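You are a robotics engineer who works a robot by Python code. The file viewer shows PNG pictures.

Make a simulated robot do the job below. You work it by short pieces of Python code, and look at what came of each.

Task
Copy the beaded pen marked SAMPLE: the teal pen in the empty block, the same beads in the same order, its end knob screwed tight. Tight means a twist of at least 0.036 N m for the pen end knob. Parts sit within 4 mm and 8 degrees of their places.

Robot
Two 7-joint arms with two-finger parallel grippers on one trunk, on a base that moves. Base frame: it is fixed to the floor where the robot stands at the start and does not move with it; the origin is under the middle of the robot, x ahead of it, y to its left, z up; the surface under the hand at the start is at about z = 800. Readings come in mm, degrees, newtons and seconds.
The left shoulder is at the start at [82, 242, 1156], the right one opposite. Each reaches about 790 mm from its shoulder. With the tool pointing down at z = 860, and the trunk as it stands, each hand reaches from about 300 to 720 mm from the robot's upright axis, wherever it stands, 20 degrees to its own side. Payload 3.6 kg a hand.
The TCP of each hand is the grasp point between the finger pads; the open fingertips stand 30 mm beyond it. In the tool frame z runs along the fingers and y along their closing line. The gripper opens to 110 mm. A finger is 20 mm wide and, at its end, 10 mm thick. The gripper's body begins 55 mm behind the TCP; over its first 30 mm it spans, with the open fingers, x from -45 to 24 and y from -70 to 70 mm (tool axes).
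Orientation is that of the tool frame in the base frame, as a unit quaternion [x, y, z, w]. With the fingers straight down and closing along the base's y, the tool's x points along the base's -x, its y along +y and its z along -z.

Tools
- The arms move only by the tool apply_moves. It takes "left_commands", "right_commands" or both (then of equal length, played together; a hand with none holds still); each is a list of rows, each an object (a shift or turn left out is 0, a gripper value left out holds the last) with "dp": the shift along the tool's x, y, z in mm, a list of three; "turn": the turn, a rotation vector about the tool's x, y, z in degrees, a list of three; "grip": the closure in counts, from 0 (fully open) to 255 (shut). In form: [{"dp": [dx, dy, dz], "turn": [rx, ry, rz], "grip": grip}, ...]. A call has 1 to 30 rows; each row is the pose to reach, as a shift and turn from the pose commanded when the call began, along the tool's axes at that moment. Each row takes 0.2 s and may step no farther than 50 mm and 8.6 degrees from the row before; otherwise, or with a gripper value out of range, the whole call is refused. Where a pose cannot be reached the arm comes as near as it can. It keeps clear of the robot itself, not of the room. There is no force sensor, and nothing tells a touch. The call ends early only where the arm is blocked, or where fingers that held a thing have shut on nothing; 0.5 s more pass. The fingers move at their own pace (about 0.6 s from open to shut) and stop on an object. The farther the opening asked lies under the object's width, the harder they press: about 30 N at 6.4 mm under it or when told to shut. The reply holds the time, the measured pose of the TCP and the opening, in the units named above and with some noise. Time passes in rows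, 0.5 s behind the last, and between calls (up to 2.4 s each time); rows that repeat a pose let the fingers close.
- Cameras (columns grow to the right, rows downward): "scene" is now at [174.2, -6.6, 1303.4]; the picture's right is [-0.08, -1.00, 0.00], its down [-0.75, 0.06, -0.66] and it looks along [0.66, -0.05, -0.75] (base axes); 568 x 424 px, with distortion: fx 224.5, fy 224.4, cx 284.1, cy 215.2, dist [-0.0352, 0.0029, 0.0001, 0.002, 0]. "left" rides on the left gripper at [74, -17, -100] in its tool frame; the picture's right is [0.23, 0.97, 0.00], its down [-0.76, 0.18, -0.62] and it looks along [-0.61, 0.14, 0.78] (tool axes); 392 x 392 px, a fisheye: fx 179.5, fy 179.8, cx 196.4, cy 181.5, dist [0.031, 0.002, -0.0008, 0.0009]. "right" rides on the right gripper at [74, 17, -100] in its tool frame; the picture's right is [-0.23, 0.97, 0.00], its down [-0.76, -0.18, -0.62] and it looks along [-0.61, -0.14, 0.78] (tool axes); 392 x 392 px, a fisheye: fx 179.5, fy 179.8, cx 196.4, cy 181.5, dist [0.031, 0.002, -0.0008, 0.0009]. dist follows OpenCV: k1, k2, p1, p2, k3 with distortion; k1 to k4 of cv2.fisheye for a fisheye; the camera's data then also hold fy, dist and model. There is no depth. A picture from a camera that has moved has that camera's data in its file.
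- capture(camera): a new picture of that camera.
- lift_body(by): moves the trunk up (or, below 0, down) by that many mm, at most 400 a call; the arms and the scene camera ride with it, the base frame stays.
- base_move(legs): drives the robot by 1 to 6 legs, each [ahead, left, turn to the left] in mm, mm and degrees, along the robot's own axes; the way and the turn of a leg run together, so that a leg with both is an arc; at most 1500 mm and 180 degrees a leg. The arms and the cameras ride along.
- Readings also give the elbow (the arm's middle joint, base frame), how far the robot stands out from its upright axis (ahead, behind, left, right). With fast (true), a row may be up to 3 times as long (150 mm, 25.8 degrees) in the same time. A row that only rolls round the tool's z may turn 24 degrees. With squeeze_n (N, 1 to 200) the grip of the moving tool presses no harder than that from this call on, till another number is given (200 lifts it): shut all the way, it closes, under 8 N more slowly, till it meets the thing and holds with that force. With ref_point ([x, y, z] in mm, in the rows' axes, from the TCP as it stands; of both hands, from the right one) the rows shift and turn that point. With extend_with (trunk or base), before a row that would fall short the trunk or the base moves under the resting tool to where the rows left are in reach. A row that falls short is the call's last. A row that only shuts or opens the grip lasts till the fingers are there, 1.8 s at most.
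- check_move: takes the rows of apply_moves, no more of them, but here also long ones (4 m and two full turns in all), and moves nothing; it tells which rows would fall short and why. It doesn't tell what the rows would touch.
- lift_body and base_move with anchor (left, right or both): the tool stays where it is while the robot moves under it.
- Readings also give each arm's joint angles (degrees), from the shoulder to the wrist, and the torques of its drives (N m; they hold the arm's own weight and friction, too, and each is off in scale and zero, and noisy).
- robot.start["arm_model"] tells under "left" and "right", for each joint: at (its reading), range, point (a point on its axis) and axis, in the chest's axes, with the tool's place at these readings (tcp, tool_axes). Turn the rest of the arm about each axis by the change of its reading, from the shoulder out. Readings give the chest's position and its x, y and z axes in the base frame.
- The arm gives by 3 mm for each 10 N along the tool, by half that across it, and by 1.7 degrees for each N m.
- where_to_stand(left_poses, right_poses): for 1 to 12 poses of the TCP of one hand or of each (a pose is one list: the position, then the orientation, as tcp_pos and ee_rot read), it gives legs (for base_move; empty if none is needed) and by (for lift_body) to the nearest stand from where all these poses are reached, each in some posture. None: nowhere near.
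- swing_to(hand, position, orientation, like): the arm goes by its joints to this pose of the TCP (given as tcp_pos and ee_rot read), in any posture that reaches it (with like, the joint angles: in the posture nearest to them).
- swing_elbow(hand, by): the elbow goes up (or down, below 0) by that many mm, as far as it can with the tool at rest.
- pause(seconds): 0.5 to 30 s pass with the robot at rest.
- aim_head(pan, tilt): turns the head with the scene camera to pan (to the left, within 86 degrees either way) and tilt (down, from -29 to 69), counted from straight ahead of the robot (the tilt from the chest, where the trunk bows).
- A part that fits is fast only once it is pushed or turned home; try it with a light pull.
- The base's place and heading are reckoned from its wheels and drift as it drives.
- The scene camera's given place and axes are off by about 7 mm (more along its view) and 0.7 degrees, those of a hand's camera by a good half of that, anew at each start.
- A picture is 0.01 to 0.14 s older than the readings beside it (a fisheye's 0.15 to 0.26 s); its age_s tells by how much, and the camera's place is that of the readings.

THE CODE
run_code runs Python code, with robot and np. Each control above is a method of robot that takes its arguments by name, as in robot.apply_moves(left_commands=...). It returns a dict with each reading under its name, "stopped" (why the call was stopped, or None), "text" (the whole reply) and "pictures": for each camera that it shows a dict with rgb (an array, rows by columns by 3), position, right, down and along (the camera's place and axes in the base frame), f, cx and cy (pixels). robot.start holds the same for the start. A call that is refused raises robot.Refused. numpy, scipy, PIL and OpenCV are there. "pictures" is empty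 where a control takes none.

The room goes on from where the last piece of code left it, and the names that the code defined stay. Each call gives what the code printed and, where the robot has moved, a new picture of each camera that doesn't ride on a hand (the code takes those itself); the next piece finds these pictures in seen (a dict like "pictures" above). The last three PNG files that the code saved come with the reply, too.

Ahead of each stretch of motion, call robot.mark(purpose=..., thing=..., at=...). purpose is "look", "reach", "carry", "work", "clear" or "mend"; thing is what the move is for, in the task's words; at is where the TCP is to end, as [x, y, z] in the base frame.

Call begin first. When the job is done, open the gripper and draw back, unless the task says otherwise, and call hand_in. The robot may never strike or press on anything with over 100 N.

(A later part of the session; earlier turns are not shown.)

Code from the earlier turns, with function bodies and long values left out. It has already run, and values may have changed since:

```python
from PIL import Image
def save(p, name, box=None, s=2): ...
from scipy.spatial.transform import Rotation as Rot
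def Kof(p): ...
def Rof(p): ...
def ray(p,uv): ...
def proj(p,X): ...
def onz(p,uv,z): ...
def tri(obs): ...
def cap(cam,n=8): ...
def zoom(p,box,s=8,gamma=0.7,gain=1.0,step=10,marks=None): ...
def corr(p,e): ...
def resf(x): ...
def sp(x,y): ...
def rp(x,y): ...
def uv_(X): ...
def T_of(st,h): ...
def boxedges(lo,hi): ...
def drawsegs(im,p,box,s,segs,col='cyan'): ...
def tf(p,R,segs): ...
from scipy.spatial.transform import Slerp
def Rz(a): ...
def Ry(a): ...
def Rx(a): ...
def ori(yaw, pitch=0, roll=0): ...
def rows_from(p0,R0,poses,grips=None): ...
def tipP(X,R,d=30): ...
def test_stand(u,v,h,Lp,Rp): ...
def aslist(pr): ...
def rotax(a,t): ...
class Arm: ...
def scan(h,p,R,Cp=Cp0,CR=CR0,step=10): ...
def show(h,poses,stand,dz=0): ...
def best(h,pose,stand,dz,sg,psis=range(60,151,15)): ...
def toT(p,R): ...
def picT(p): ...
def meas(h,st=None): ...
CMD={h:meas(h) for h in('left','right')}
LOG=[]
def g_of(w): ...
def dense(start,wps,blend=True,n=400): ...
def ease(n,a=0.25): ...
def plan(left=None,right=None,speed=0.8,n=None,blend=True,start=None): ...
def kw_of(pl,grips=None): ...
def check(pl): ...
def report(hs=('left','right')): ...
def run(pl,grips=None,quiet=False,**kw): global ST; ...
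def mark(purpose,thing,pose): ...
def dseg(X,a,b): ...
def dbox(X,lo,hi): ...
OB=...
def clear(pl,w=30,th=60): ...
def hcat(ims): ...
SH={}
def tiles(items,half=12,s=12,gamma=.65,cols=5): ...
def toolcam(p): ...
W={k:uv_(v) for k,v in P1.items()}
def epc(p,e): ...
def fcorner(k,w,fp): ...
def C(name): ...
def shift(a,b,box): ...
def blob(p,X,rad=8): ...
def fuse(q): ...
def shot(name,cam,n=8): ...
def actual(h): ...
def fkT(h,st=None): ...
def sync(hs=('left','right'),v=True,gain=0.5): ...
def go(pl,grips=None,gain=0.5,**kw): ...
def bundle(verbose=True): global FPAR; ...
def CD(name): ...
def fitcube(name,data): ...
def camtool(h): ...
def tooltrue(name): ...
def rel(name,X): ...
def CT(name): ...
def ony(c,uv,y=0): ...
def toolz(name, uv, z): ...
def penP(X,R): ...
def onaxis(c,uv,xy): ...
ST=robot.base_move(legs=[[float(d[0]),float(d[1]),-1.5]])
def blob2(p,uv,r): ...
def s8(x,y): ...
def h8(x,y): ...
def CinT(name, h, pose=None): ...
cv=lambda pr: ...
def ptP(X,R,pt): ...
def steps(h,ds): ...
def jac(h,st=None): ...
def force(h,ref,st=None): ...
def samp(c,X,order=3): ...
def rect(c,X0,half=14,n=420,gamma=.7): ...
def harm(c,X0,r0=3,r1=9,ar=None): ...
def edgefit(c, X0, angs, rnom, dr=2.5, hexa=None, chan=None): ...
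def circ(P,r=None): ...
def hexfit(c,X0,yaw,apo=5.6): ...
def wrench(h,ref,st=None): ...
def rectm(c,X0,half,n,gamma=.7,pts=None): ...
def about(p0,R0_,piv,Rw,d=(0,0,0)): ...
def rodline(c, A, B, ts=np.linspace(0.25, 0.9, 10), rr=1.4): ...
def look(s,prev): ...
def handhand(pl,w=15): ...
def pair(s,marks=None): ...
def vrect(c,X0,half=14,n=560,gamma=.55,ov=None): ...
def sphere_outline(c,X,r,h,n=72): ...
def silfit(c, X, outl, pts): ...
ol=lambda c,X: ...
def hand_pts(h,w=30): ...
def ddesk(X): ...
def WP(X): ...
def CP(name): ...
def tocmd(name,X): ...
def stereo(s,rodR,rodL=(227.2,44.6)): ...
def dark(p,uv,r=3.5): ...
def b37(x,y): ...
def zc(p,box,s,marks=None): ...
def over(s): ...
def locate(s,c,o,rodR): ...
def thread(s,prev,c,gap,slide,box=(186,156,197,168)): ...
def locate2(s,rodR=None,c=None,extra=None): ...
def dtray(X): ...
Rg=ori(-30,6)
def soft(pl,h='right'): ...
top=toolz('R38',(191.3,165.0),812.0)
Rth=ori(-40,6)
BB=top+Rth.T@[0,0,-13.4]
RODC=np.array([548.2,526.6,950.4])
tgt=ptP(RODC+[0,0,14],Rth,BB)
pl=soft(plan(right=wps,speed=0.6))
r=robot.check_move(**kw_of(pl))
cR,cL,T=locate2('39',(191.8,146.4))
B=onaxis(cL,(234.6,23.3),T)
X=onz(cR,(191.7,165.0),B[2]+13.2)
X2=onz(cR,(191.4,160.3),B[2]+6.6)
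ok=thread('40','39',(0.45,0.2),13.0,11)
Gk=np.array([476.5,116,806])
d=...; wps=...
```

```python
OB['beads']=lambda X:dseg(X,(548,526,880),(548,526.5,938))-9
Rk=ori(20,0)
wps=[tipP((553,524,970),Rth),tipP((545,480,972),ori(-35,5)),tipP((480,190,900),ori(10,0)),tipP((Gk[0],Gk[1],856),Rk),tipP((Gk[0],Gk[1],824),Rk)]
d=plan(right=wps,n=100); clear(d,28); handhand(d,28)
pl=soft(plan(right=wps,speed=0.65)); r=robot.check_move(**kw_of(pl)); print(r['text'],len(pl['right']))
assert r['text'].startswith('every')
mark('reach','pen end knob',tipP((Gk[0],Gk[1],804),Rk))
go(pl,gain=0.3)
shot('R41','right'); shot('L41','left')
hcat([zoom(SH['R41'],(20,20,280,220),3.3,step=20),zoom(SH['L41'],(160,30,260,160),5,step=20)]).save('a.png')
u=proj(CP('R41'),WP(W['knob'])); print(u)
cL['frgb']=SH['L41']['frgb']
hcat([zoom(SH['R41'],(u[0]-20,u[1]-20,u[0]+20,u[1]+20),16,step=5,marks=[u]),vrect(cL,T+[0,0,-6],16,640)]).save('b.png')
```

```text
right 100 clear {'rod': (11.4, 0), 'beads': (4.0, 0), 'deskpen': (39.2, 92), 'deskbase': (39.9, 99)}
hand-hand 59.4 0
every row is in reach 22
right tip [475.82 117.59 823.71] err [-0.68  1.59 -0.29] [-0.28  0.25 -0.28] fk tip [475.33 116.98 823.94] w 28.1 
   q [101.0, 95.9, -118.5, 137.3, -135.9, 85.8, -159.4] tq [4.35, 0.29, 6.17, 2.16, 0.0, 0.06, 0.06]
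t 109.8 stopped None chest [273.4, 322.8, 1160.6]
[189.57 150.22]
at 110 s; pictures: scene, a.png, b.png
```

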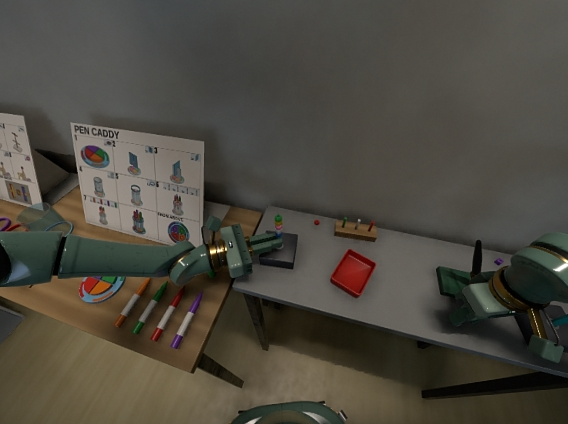

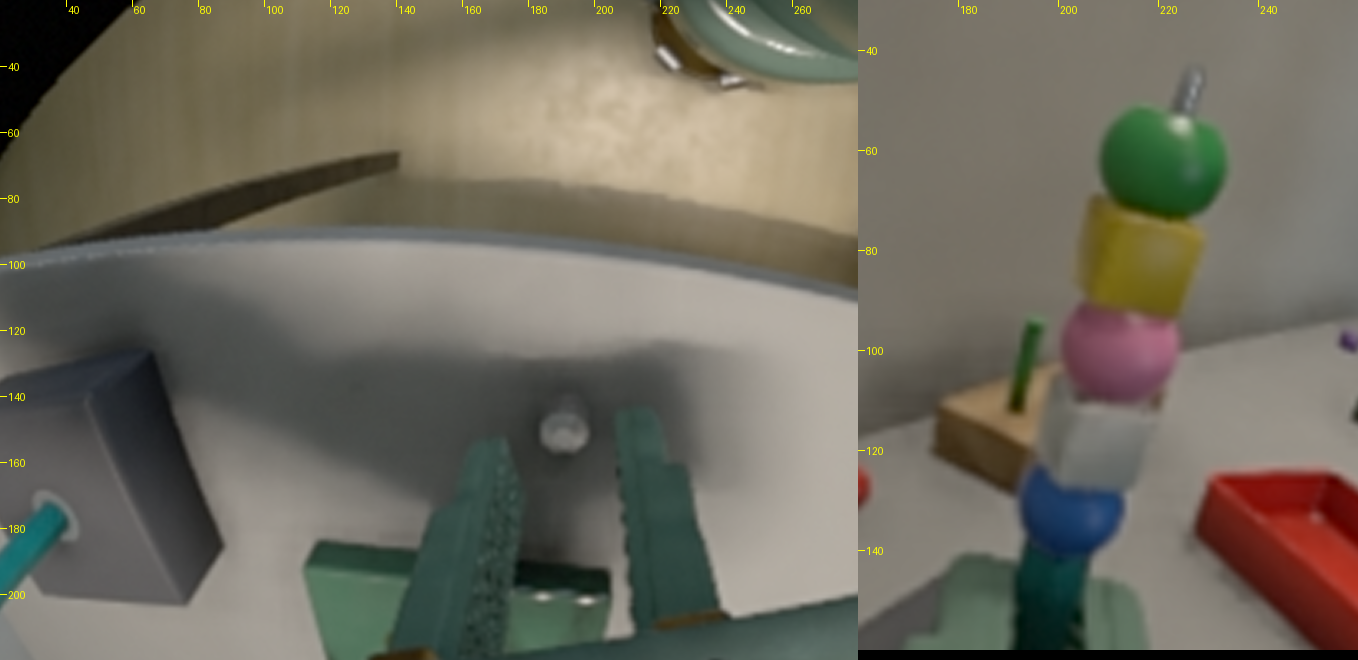

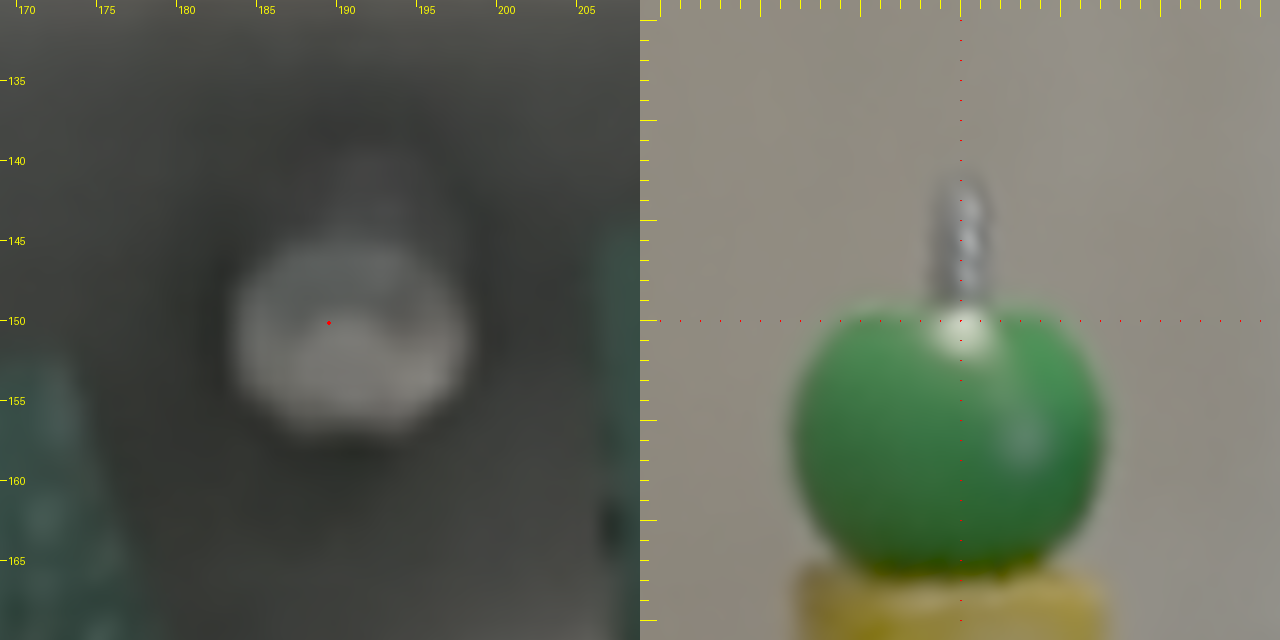

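```python
c=CP('R41'); X=onz(c,(190.9,151.0),814.0); print(X,onz(c,(190.8,153.0),817),onz(CP('R38'),(119.3,218.5),800.3),WP(W['knob']))
G=tocmd('R41',X); G[2]=803.8; print(G)
tgt=tipP(G,Rk); pl=plan(right=[tgt],n=4); pl['right']+=[tgt]*2; clear(pl,26)
refR=ST
go(pl,{'right':[None]*5+[255]},gain=0,squeeze_n=12); print(force('right',refR))
shot('R42','right')
c=CT('R42')
hcat([zoom(SH['R42'],(166,135,216,185),14,step=5,gamma=.5,marks=proj(c,[[0,-.4,19.8],[0,-.4,33.3]])),rectm(CP('R41'),X,12,600,.6)]).save('b.png')
```

```text
[474.58 116.08 814.  ] [474.99 116.14 817.  ] [478.55 112.26 800.3 ] [477.2  114.84 807.96]
[475.1  114.99 803.8 ]
right 6 clear {'deskpen': (39.6, 0), 'deskbase': (35.2, 3)}
right tip [475.67 114.3  802.74] err [ 0.58 -0.69 -1.06] [-0.19  0.01  0.13] fk tip [475.   114.64 803.46] w 12.5 
   q [98.4, 94.5, -120.7, 135.5, -137.4, 80.6, -156.7] tq [4.38, 0.33, 5.75, 2.31, 0.08, -0.01, 0.13]
t 112.2 stopped None chest [273.4, 322.8, 1160.6]
[-0.18  0.68 -1.4 ]
at 112 s; pictures: scene, b.png
```

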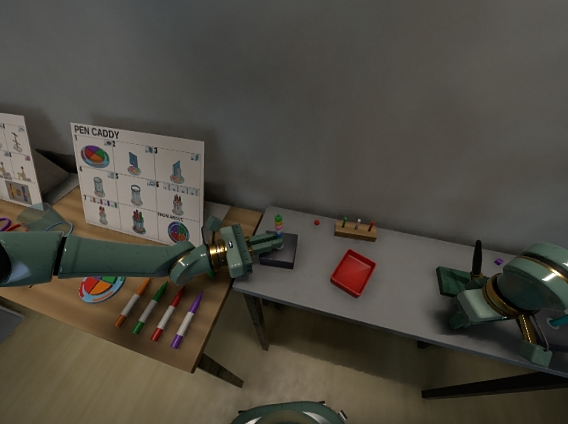

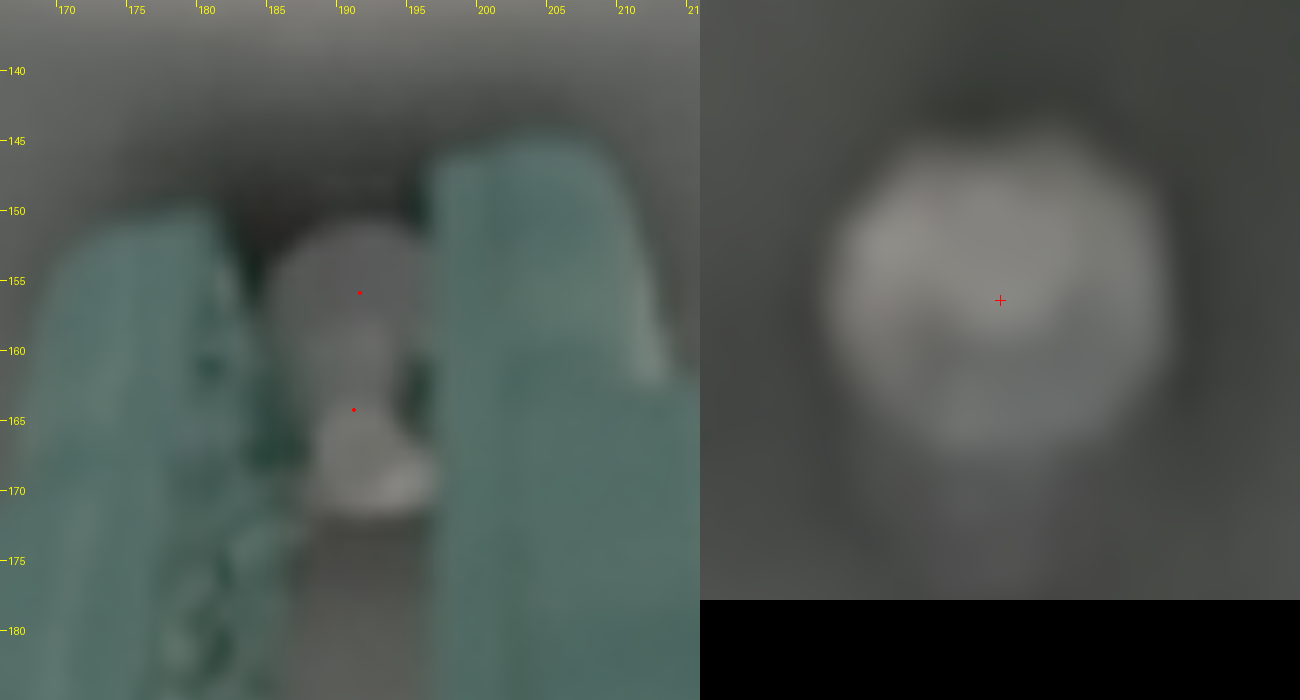

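```python
Rth=ori(30,0); BB=np.array([-0.7,-0.4,32.8])
RODC=np.array([548.3,526.8,950.6])
tgt=ptP(RODC+[0,0,11],Rth,BB)
wps=[tipP((476,117,860),Rk),tipP((482,200,905),Rk),ptP(RODC+[-8,-50,24],Rth,BB),tgt]
d=plan(right=wps,n=150); clear(d,13); handhand(d,13)
pl=soft(plan(right=wps,speed=0.65)); r=robot.check_move(**kw_of(pl)); print(r['text'],len(pl['right']))
assert r['text'].startswith('every')
mark('carry','pen end knob onto the pen',ptP(RODC+[0,0,-3],Rth,BB))
go(pl,gain=0)
def over2(s):
    shot('R'+s,'right'); shot('L'+s,'left')
    print('left moved px',shift(SH['L25'],SH['L'+s],(150,119,166,135)))
    cL=CD('L25'); cL['frgb']=SH['L'+s]['frgb']
    hcat([zoom(SH['R'+s],(166,125,216,175),14,step=5,gamma=.55),vrect(cL,T+[0,0,4],18,720)]).save('a.png')
over2('43'); print([l for l in ST['text'].split('\n') if 'allow' in l])
```

```text
right 150 clear {'deskpen': (40.1, 19), 'deskbase': (37.5, 0), 'beads': (18.1, 149), 'rod': (13.2, 149)}
hand-hand 85.8 149
every row is in reach 22
right tip [546.83 527.97 965.28] err [-0.67  1.17  0.88] [-0.08 -0.02 -0.03] fk tip [546.74 525.77 964.37] w 12.2 
   q [109.3, 14.8, -97.1, 89.6, -113.3, 103.2, -147.9] tq [16.11, 0.36, 8.11, -0.48, 0.05, -0.02, 0.09]
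t 116.8 stopped None chest [273.7, 322.2, 1159.4]
left moved px [ 0.28 -0.04]
["right joints allow a turn about the tool's z of: [340.0, -20.0]"]
at 117 s; pictures: scene, a.png
```

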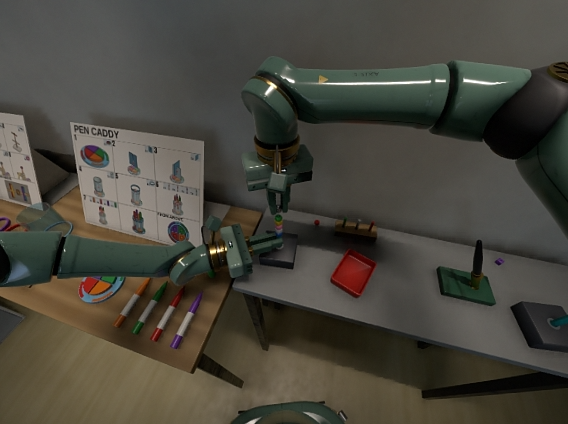

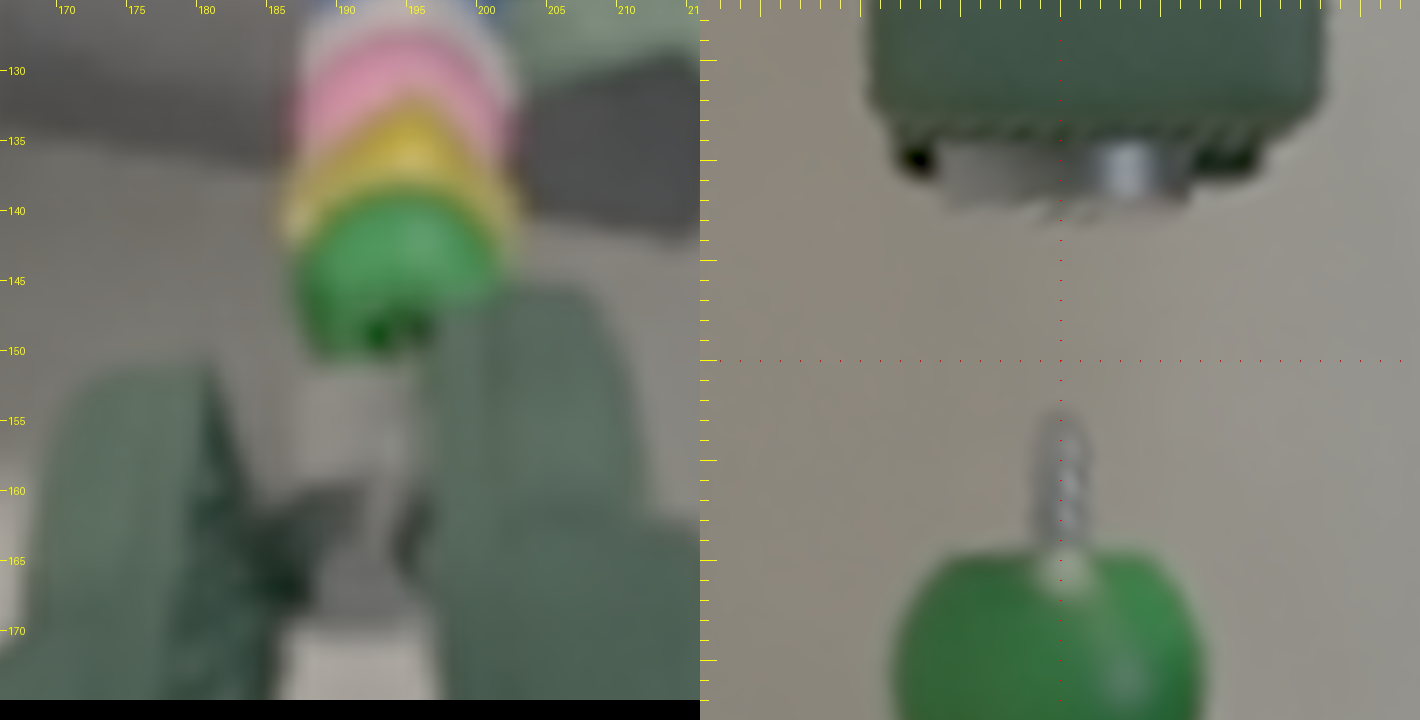

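```python
c=CT('R43'); print('rod in tool',onz(c,(194.6,148.3),49.5),'green',onz(c,(194.4,145.6),56),'knob top',onz(CT('R42'),(191.6,166.8),16))
p,R=toolcam(SH['R43']); print(R.T@(np.r_[RODC[:2],944.7]-p))
def trect(c,X0,half=10,n=500,gamma=.55):
    return rectm(c,np.array(X0,float),half,n,gamma).transpose(Image.FLIP_LEFT_RIGHT)
hcat([trect(c,(-1.05,-0.4,49.5)),trect(CT('R42'),(-1.05,-0.4,32.5)),trect(CT('R42'),(-1.05,-0.4,18.5))]).resize((1425,475)).save('a.png')
hcat([zoom(SH['R43'],(100,30,330,220),3.7,step=20),zoom(picT(seen['scene']),(262,190,296,240),14,step=5)]).save('b.png')
```

```text
rod in tool [-1.48  1.61 49.5 ] green [-1.81  1.22 56.  ] knob top [-0.05 -0.05 16.  ]
[-0.7  -1.72 50.58]
at 117 s; pictures: a.png, b.png
```

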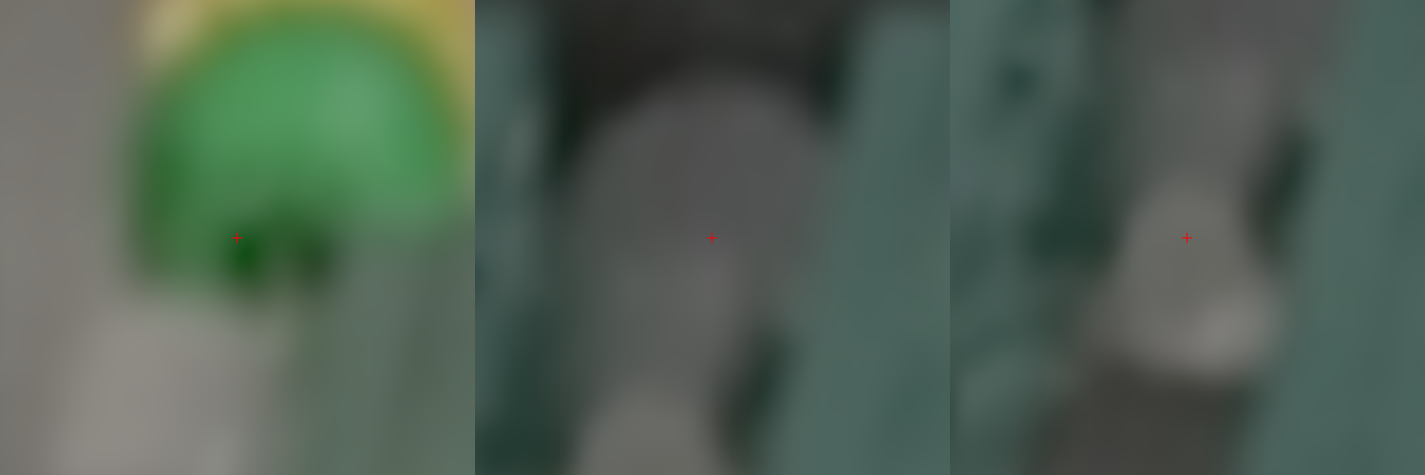

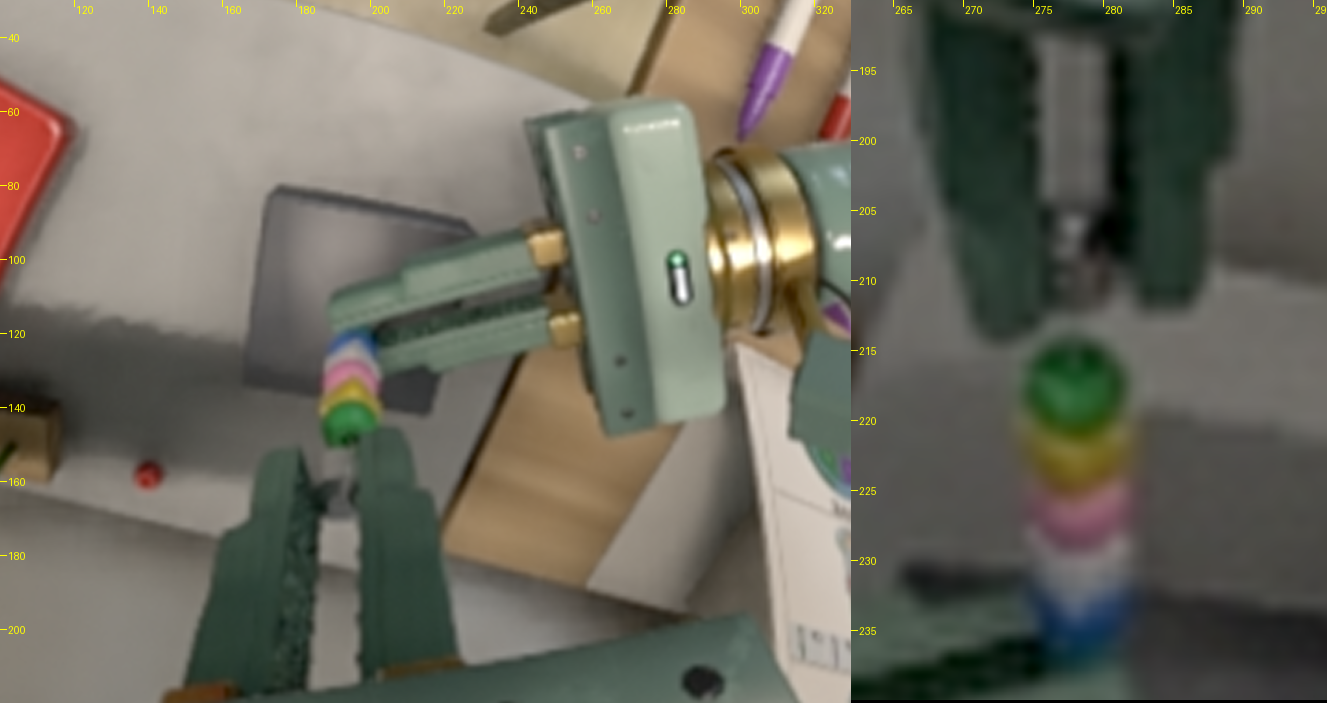

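```python
d=Rth@[-0.15,1.3,0]
go(steps('right',[d*.7+[0,0,-2.5],d+[0,0,-5.5],d+[0,0,-6]]),gain=0)
over2('44'); shot('S44','scene')
c=CT('R44')
hcat([trect(CT('R43'),(-1.05,-0.3,56),12,460),trect(c,(-1.05,-0.3,50),12,460),zoom(SH['S44'],(262,195,296,228),14,step=5)]).save('b.png')
```

```text
right tip [547.06 528.03 958.07] err [ 0.09  0.03 -0.33] [-0.01 -0.09 -0.07] fk tip [546.42 526.74 957.65] w 12.2 
   q [108.6, 14.6, -97.4, 89.5, -113.6, 102.5, -147.4] tq [15.8, -0.07, 8.1, -0.58, 0.04, -0.01, 0.07]
t 117.7 stopped None chest [273.6, 322.1, 1159.4]
left moved px [ 0.24 -0.04]
at 118 s; pictures: scene, a.png, b.png
```

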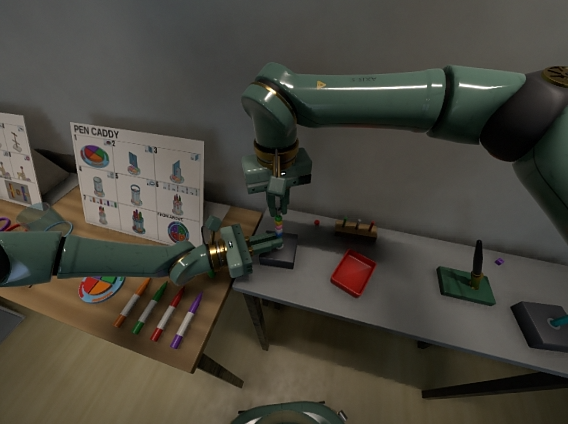

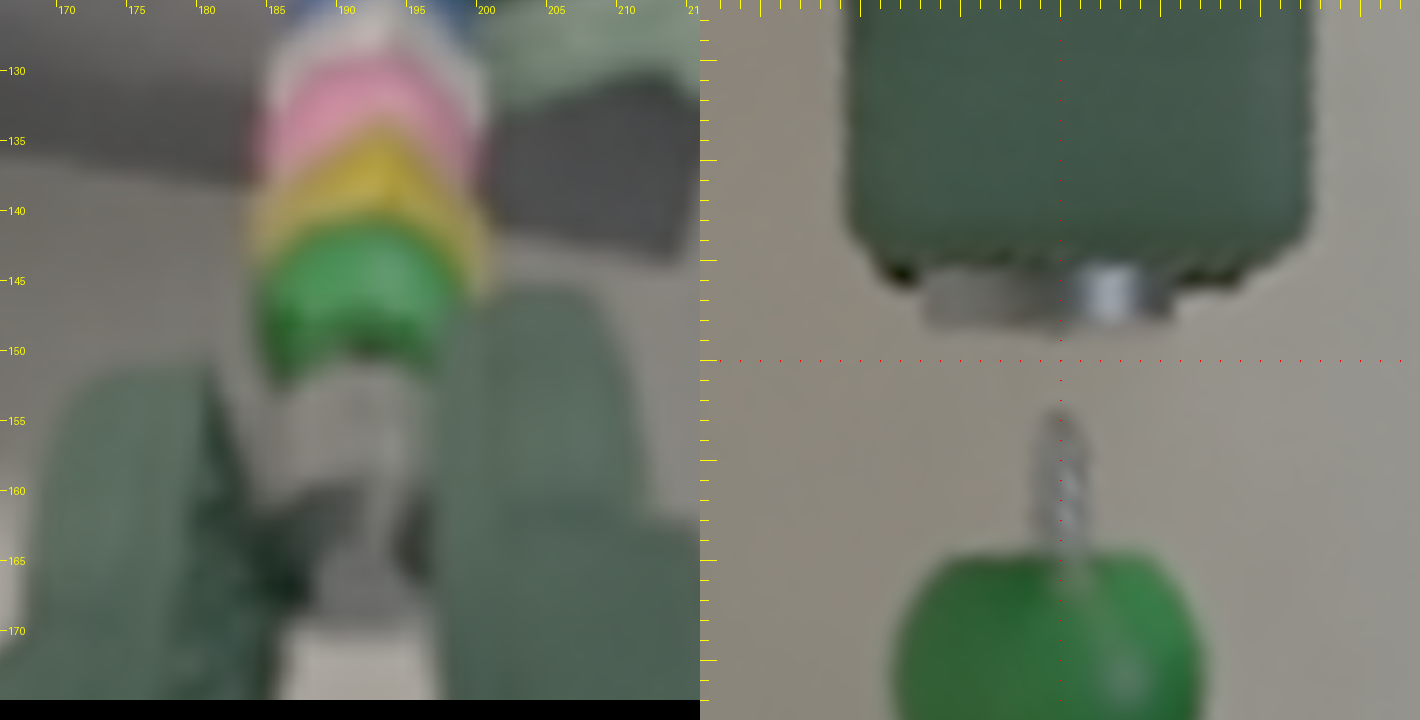

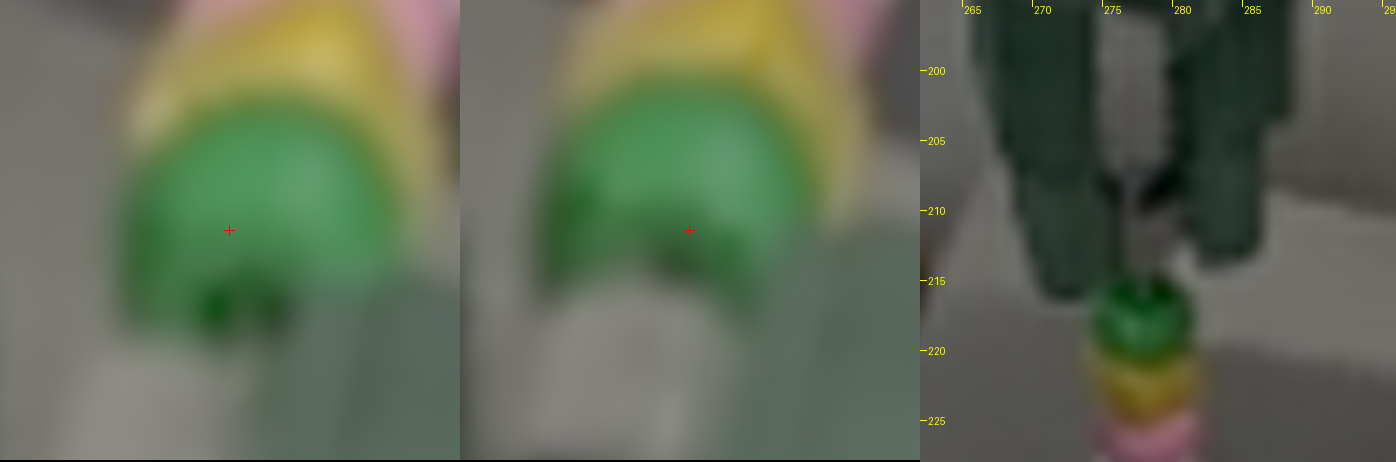

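```python
d=Rth@[0.6,-0.4,0]; refR=ST
go(steps('right',[d+[0,0,-z] for z in(1.5,3.5,5.3,6.8,7.6,7.7)]),gain=0); print(force('right',refR))
over2('45')
```

```text
right tip [546.75 526.86 949.99] err [ 0.1  -0.49 -0.71] [-0.07 -0.03 -0.04] fk tip [546.1  525.89 950.71] w 12.2 
   q [107.9, 14.8, -97.7, 90.0, -114.1, 101.7, -146.8] tq [16.08, 1.06, 7.84, -0.23, 0.02, -0.02, 0.11]
t 119.0 stopped None chest [273.6, 322.1, 1159.4]
[ 0.29 -0.58 -0.  ]
left moved px [ 0.26 -0.1 ]
at 119 s; pictures: scene, a.png
```

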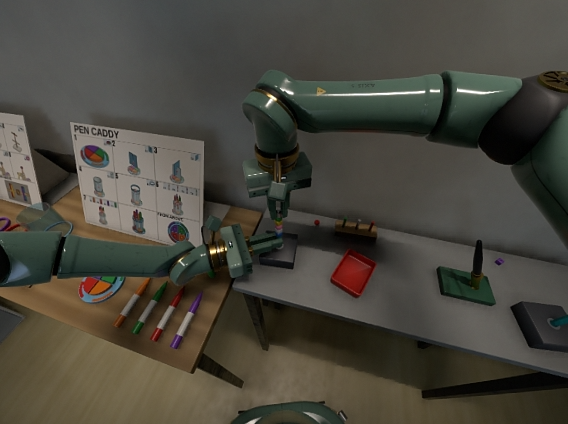

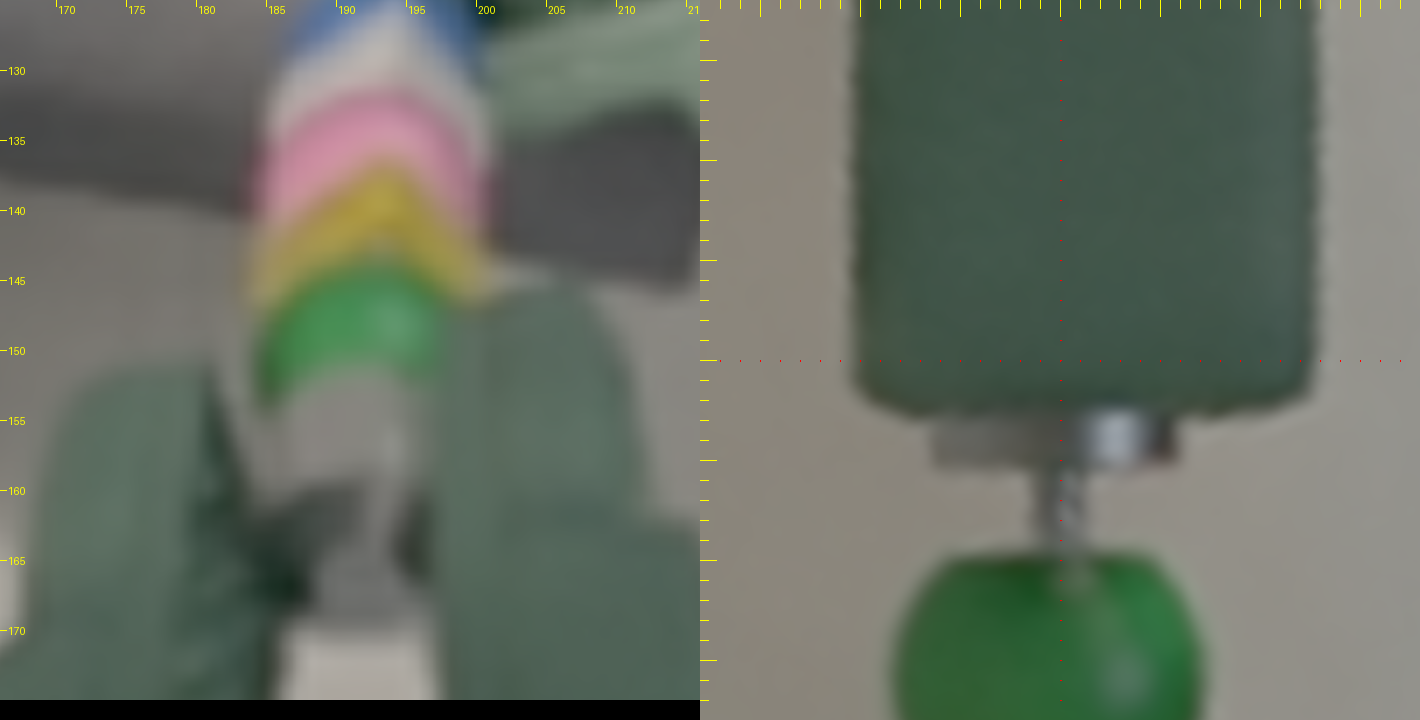

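```python
def roll_rows(angs,dz,grips=None,ecc=(0,0),dxy=(0,0)):
    e=np.r_[ecc,0]; rows=[]
    for i,(a,z) in enumerate(zip(angs,dz)):
        dp=e-Rz(a)@e+np.r_[dxy,z]; r=dict(dp=[float(v) for v in dp],turn=[0,0,float(a)])
        if grips is not None and grips[i] is not None: r['grip']=int(round(grips[i]))
        rows.append(r)
    return rows
def run_rows(rows,**kw):
    global ST
    p,R=CMD['right']; ST=robot.apply_moves(right_commands=rows,**kw)
    CMD['right']=(p+R@rows[-1]['dp'],R@Rot.from_rotvec(np.radians(rows[-1]['turn'])).as_matrix()); LOG.append((ST,dict(CMD)))
    sync(['right'],gain=0); print(ST['t'],ST['stopped'],'left w',ST['left_grip_width'],[l for l in ST['text'].split('\n') if 'allow' in l or 'short' in l])
e_=ease(20,0.2); print(np.diff(330*e_).max())
rows=roll_rows(330*e_,0.8*np.minimum(1,e_*12)+1.0*e_,ecc=(-1.05,0))
print(robot.check_move(right_commands=rows)['text'])
mark('work','screw the pen end knob tight',CMD['right'])
try:
    run_rows(rows); print(force('right',refR)); over2('46')
except robot.Refused as e: print('refused',e)
```

```text
19.523854600530143
every row is in reach
right tip [546.61 527.34 949.24] err [-0.43  0.37  0.34] [ 0.03 -0.04 -0.05] fk tip [545.73 526.29 948.35] w 12.2 
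   q [87.3, 12.9, -71.2, 89.9, -152.4, 133.7, 164.3] tq [15.2, -1.55, 7.17, 1.73, 0.06, 0.2, 0.13]
123.4 None left w 10.0 ["right joints allow a turn about the tool's z of: [10.0, -350.0]"]
[-1.83  1.07 -1.31]
left moved px [ 0.05 -0.05]
at 123 s; pictures: scene, a.png
```

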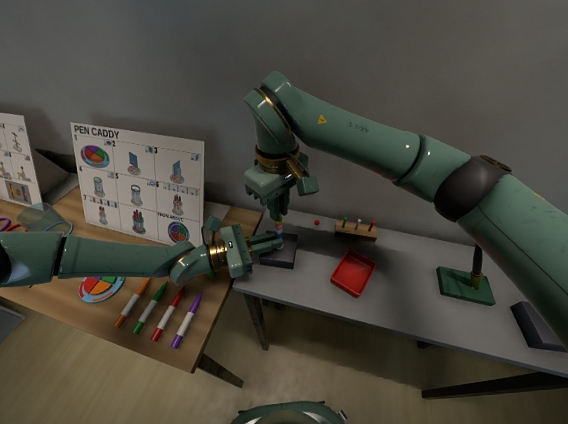

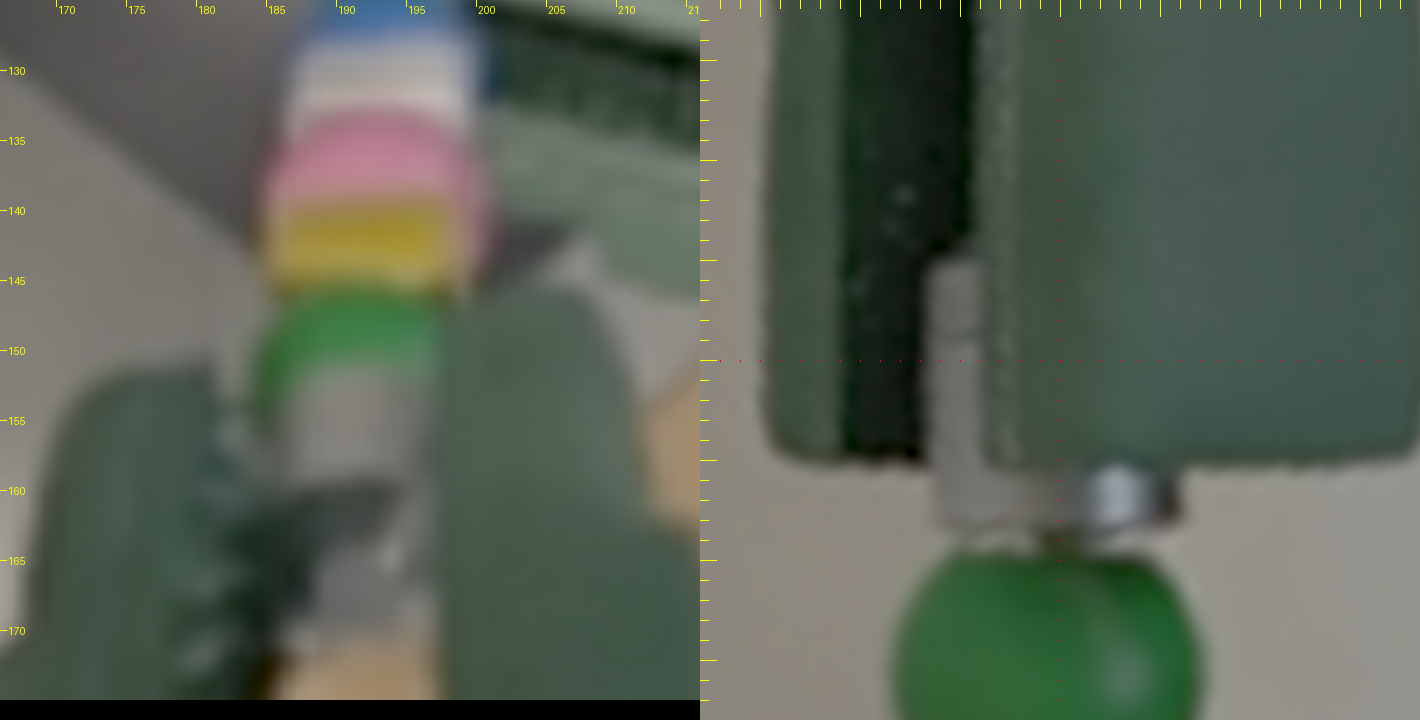

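```python
e_=ease(17,0.18); print(np.diff(330*e_).max())
rows=roll_rows([0],[0],[g_of(24)])+roll_rows(-330*e_,0*e_,dxy=(-1.05,0))
print(robot.check_move(right_commands=rows)['text'])
run_rows(rows); over2('47')
```

```text
22.555849650756528
every row is in reach
right tip [547.19 529.13 948.13] err [-0.37  1.25 -0.77] [-0.01  0.05  0.15] fk tip [547.5  527.92 948.19] w 24.2 
   q [114.1, 13.1, -106.3, 89.1, -103.4, 92.6, -144.8] tq [15.67, 0.35, 7.73, -1.29, 0.14, 0.06, 0.11]
127.7 None left w 10.0 ["right joints allow a turn about the tool's z of: [340.0, -20.0]"]
left moved px [ 0.26 -0.06]
at 128 s; pictures: scene, a.png
```

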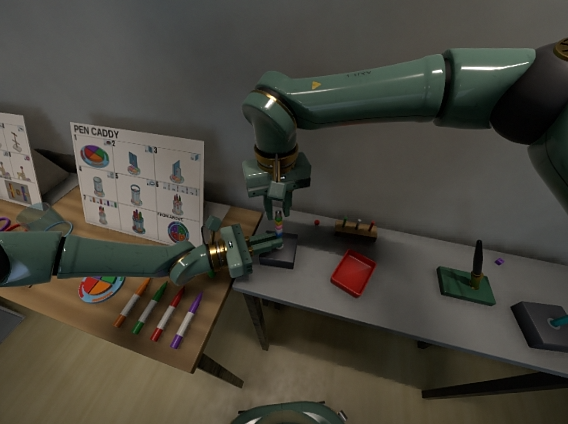

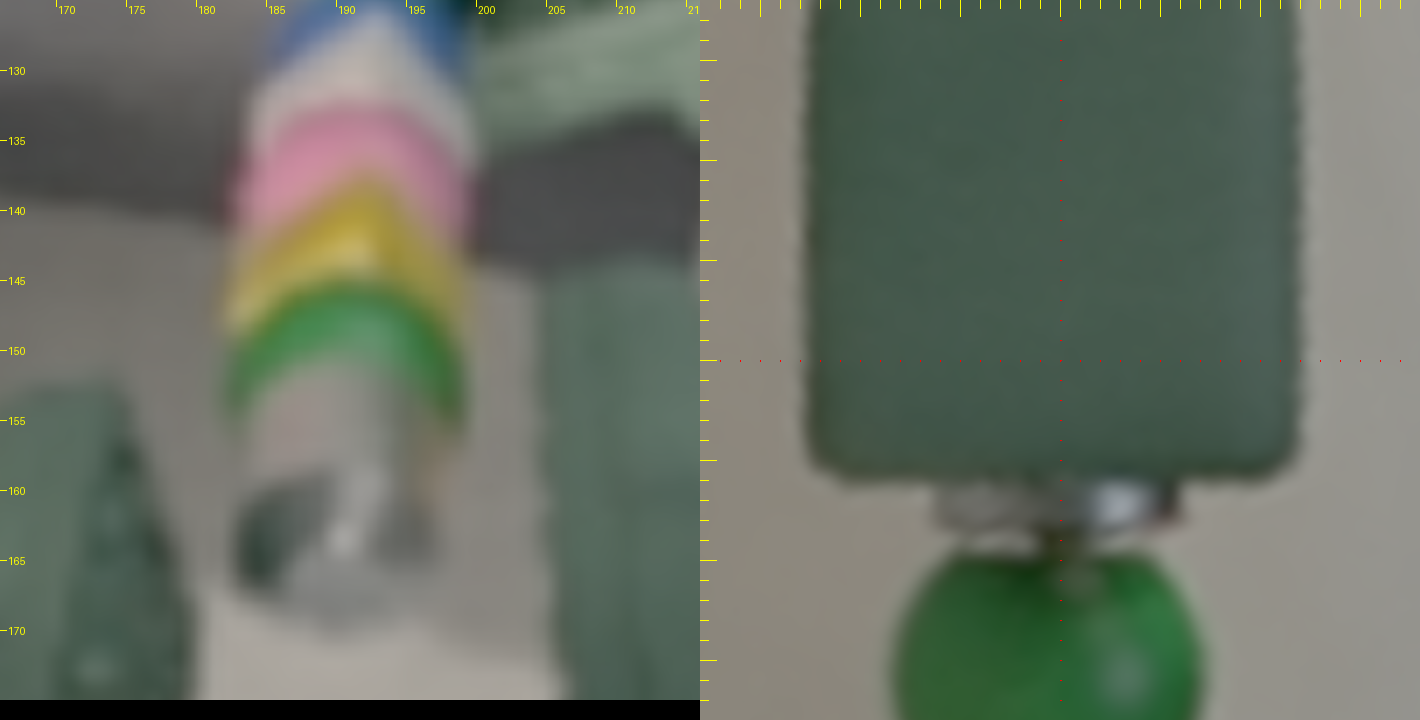

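```python
def gapinfo(s):
    cL=CD('L25'); cL['frgb']=SH['L'+s]['frgb']; return vrect(cL,T+[0,0,-4],9,450,.7)
e_=ease(18,0.2)
rows=roll_rows([0,0],[0,0],[None,255],dxy=(0.3,-1.0))+roll_rows(295*e_,0.4*np.minimum(1,e_*12)+0.7*e_,dxy=(0.3,-1.0))
print(robot.check_move(right_commands=rows)['text'])
run_rows(rows,squeeze_n=12); over2('48')
hcat([gapinfo(s) for s in('46','47','48')]).save('b.png')
```

```text
every row is in reach
right tip [547.37 527.04 948.23] err [-0.43  0.18  0.43] [-0.21 -0.23 -0.15] fk tip [546.08 527.16 947.77] w 12.1 
   q [92.2, 14.1, -77.8, 89.7, -141.7, 124.9, 135.9] tq [15.12, 0.12, 7.61, 1.8, 0.19, 0.12, 0.1]
132.7 None left w 10.0 ["right joints allow a turn about the tool's z of: [50.0, -320.0]"]
left moved px [-0.04  0.18]
at 133 s; pictures: scene, a.png, b.png
```

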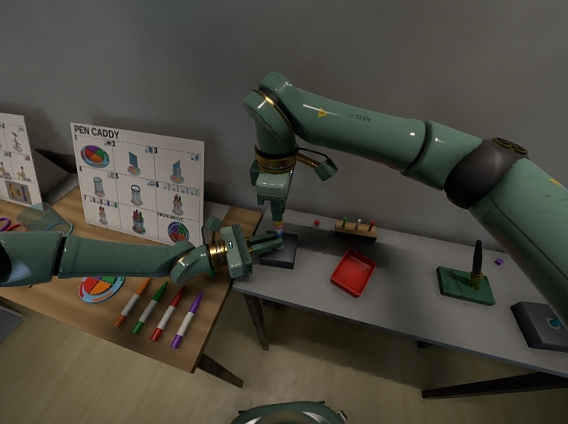

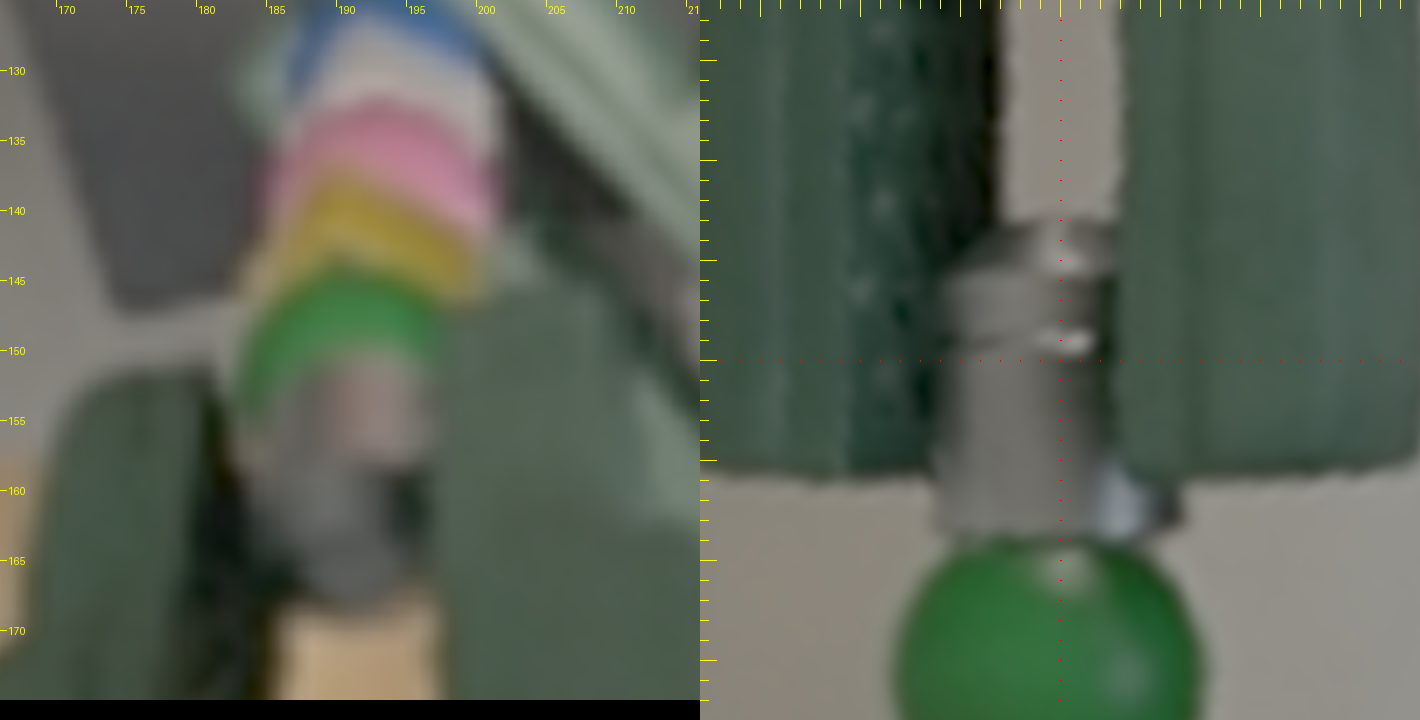

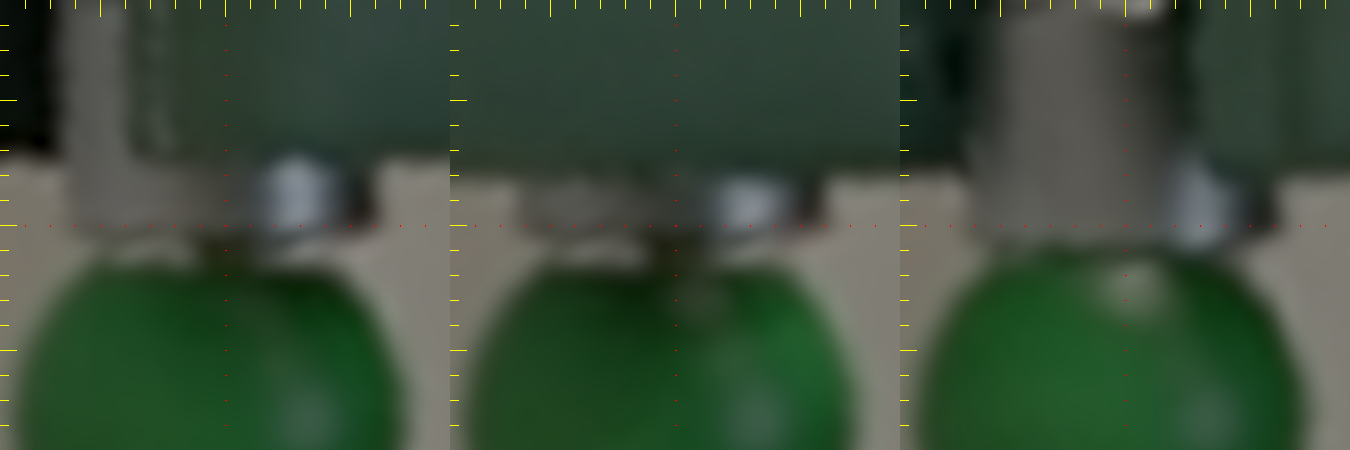

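```python
def stroke(A,sq,feed=0.3):
    n=int(np.ceil(A/19)); e_=ease(n,0.18)
    run_rows(roll_rows([0],[0],[g_of(22)])+roll_rows(-A*e_,-0.3*e_))
    e_=ease(int(np.ceil(A/16.5)),0.2)
    run_rows(roll_rows([0],[0],[255])+roll_rows(A*e_,0.3*np.minimum(1,e_*12)+feed*e_),squeeze_n=sq)
stroke(280,12)
over2('49')
def knobh(a,b):
    print('knob',shift(SH['L'+a],SH['L'+b],(224,27,235,42)),'beads',shift(SH['L'+a],SH['L'+b],(203,66,232,96)),'barrel',shift(SH['L'+a],SH['L'+b],(192,120,214,143)))
    cL=CD('L25'); ims=[]
    for s in(a,b):
        cL['frgb']=SH['L'+s]['frgb']; ims.append(vrect(cL,T+[0,0,-2],16,640,.7))
    hcat(ims).save('b.png')
knobh('48','49')
```

```text
right tip [548.16 527.34 947.87] err [ 0.36  0.48 -0.23] [ 0.13 -0.16 -0.01] fk tip [547.23 527.26 947.69] w 22.1 
   q [113.6, 13.6, -105.8, 89.7, -104.4, 92.9, -129.3] tq [16.68, 1.02, 7.54, -1.35, 0.08, 0.07, 0.11]
136.7 None left w 10.0 ["right joints allow a turn about the tool's z of: [330.0, -40.0]"]
right tip [547.83 527.26 947.44] err [ 0.03  0.4  -0.06] [-0.13  0.18 -0.09] fk tip [546.65 526.83 948.3 ] w 12.7 
   q [92.6, 14.1, -78.1, 89.3, -140.7, 124.4, 135.8] tq [15.38, -0.66, 7.98, 0.83, -0.18, -0.02, 0.11]
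141.3 None left w 10.0 ["right joints allow a turn about the tool's z of: [50.0, -320.0]"]
left moved px [-0.05  0.14]
knob [-0.47  0.85] beads [-0.17 -0.18] barrel [ 0.01 -0.08]
at 141 s; pictures: scene, a.png, b.png
```

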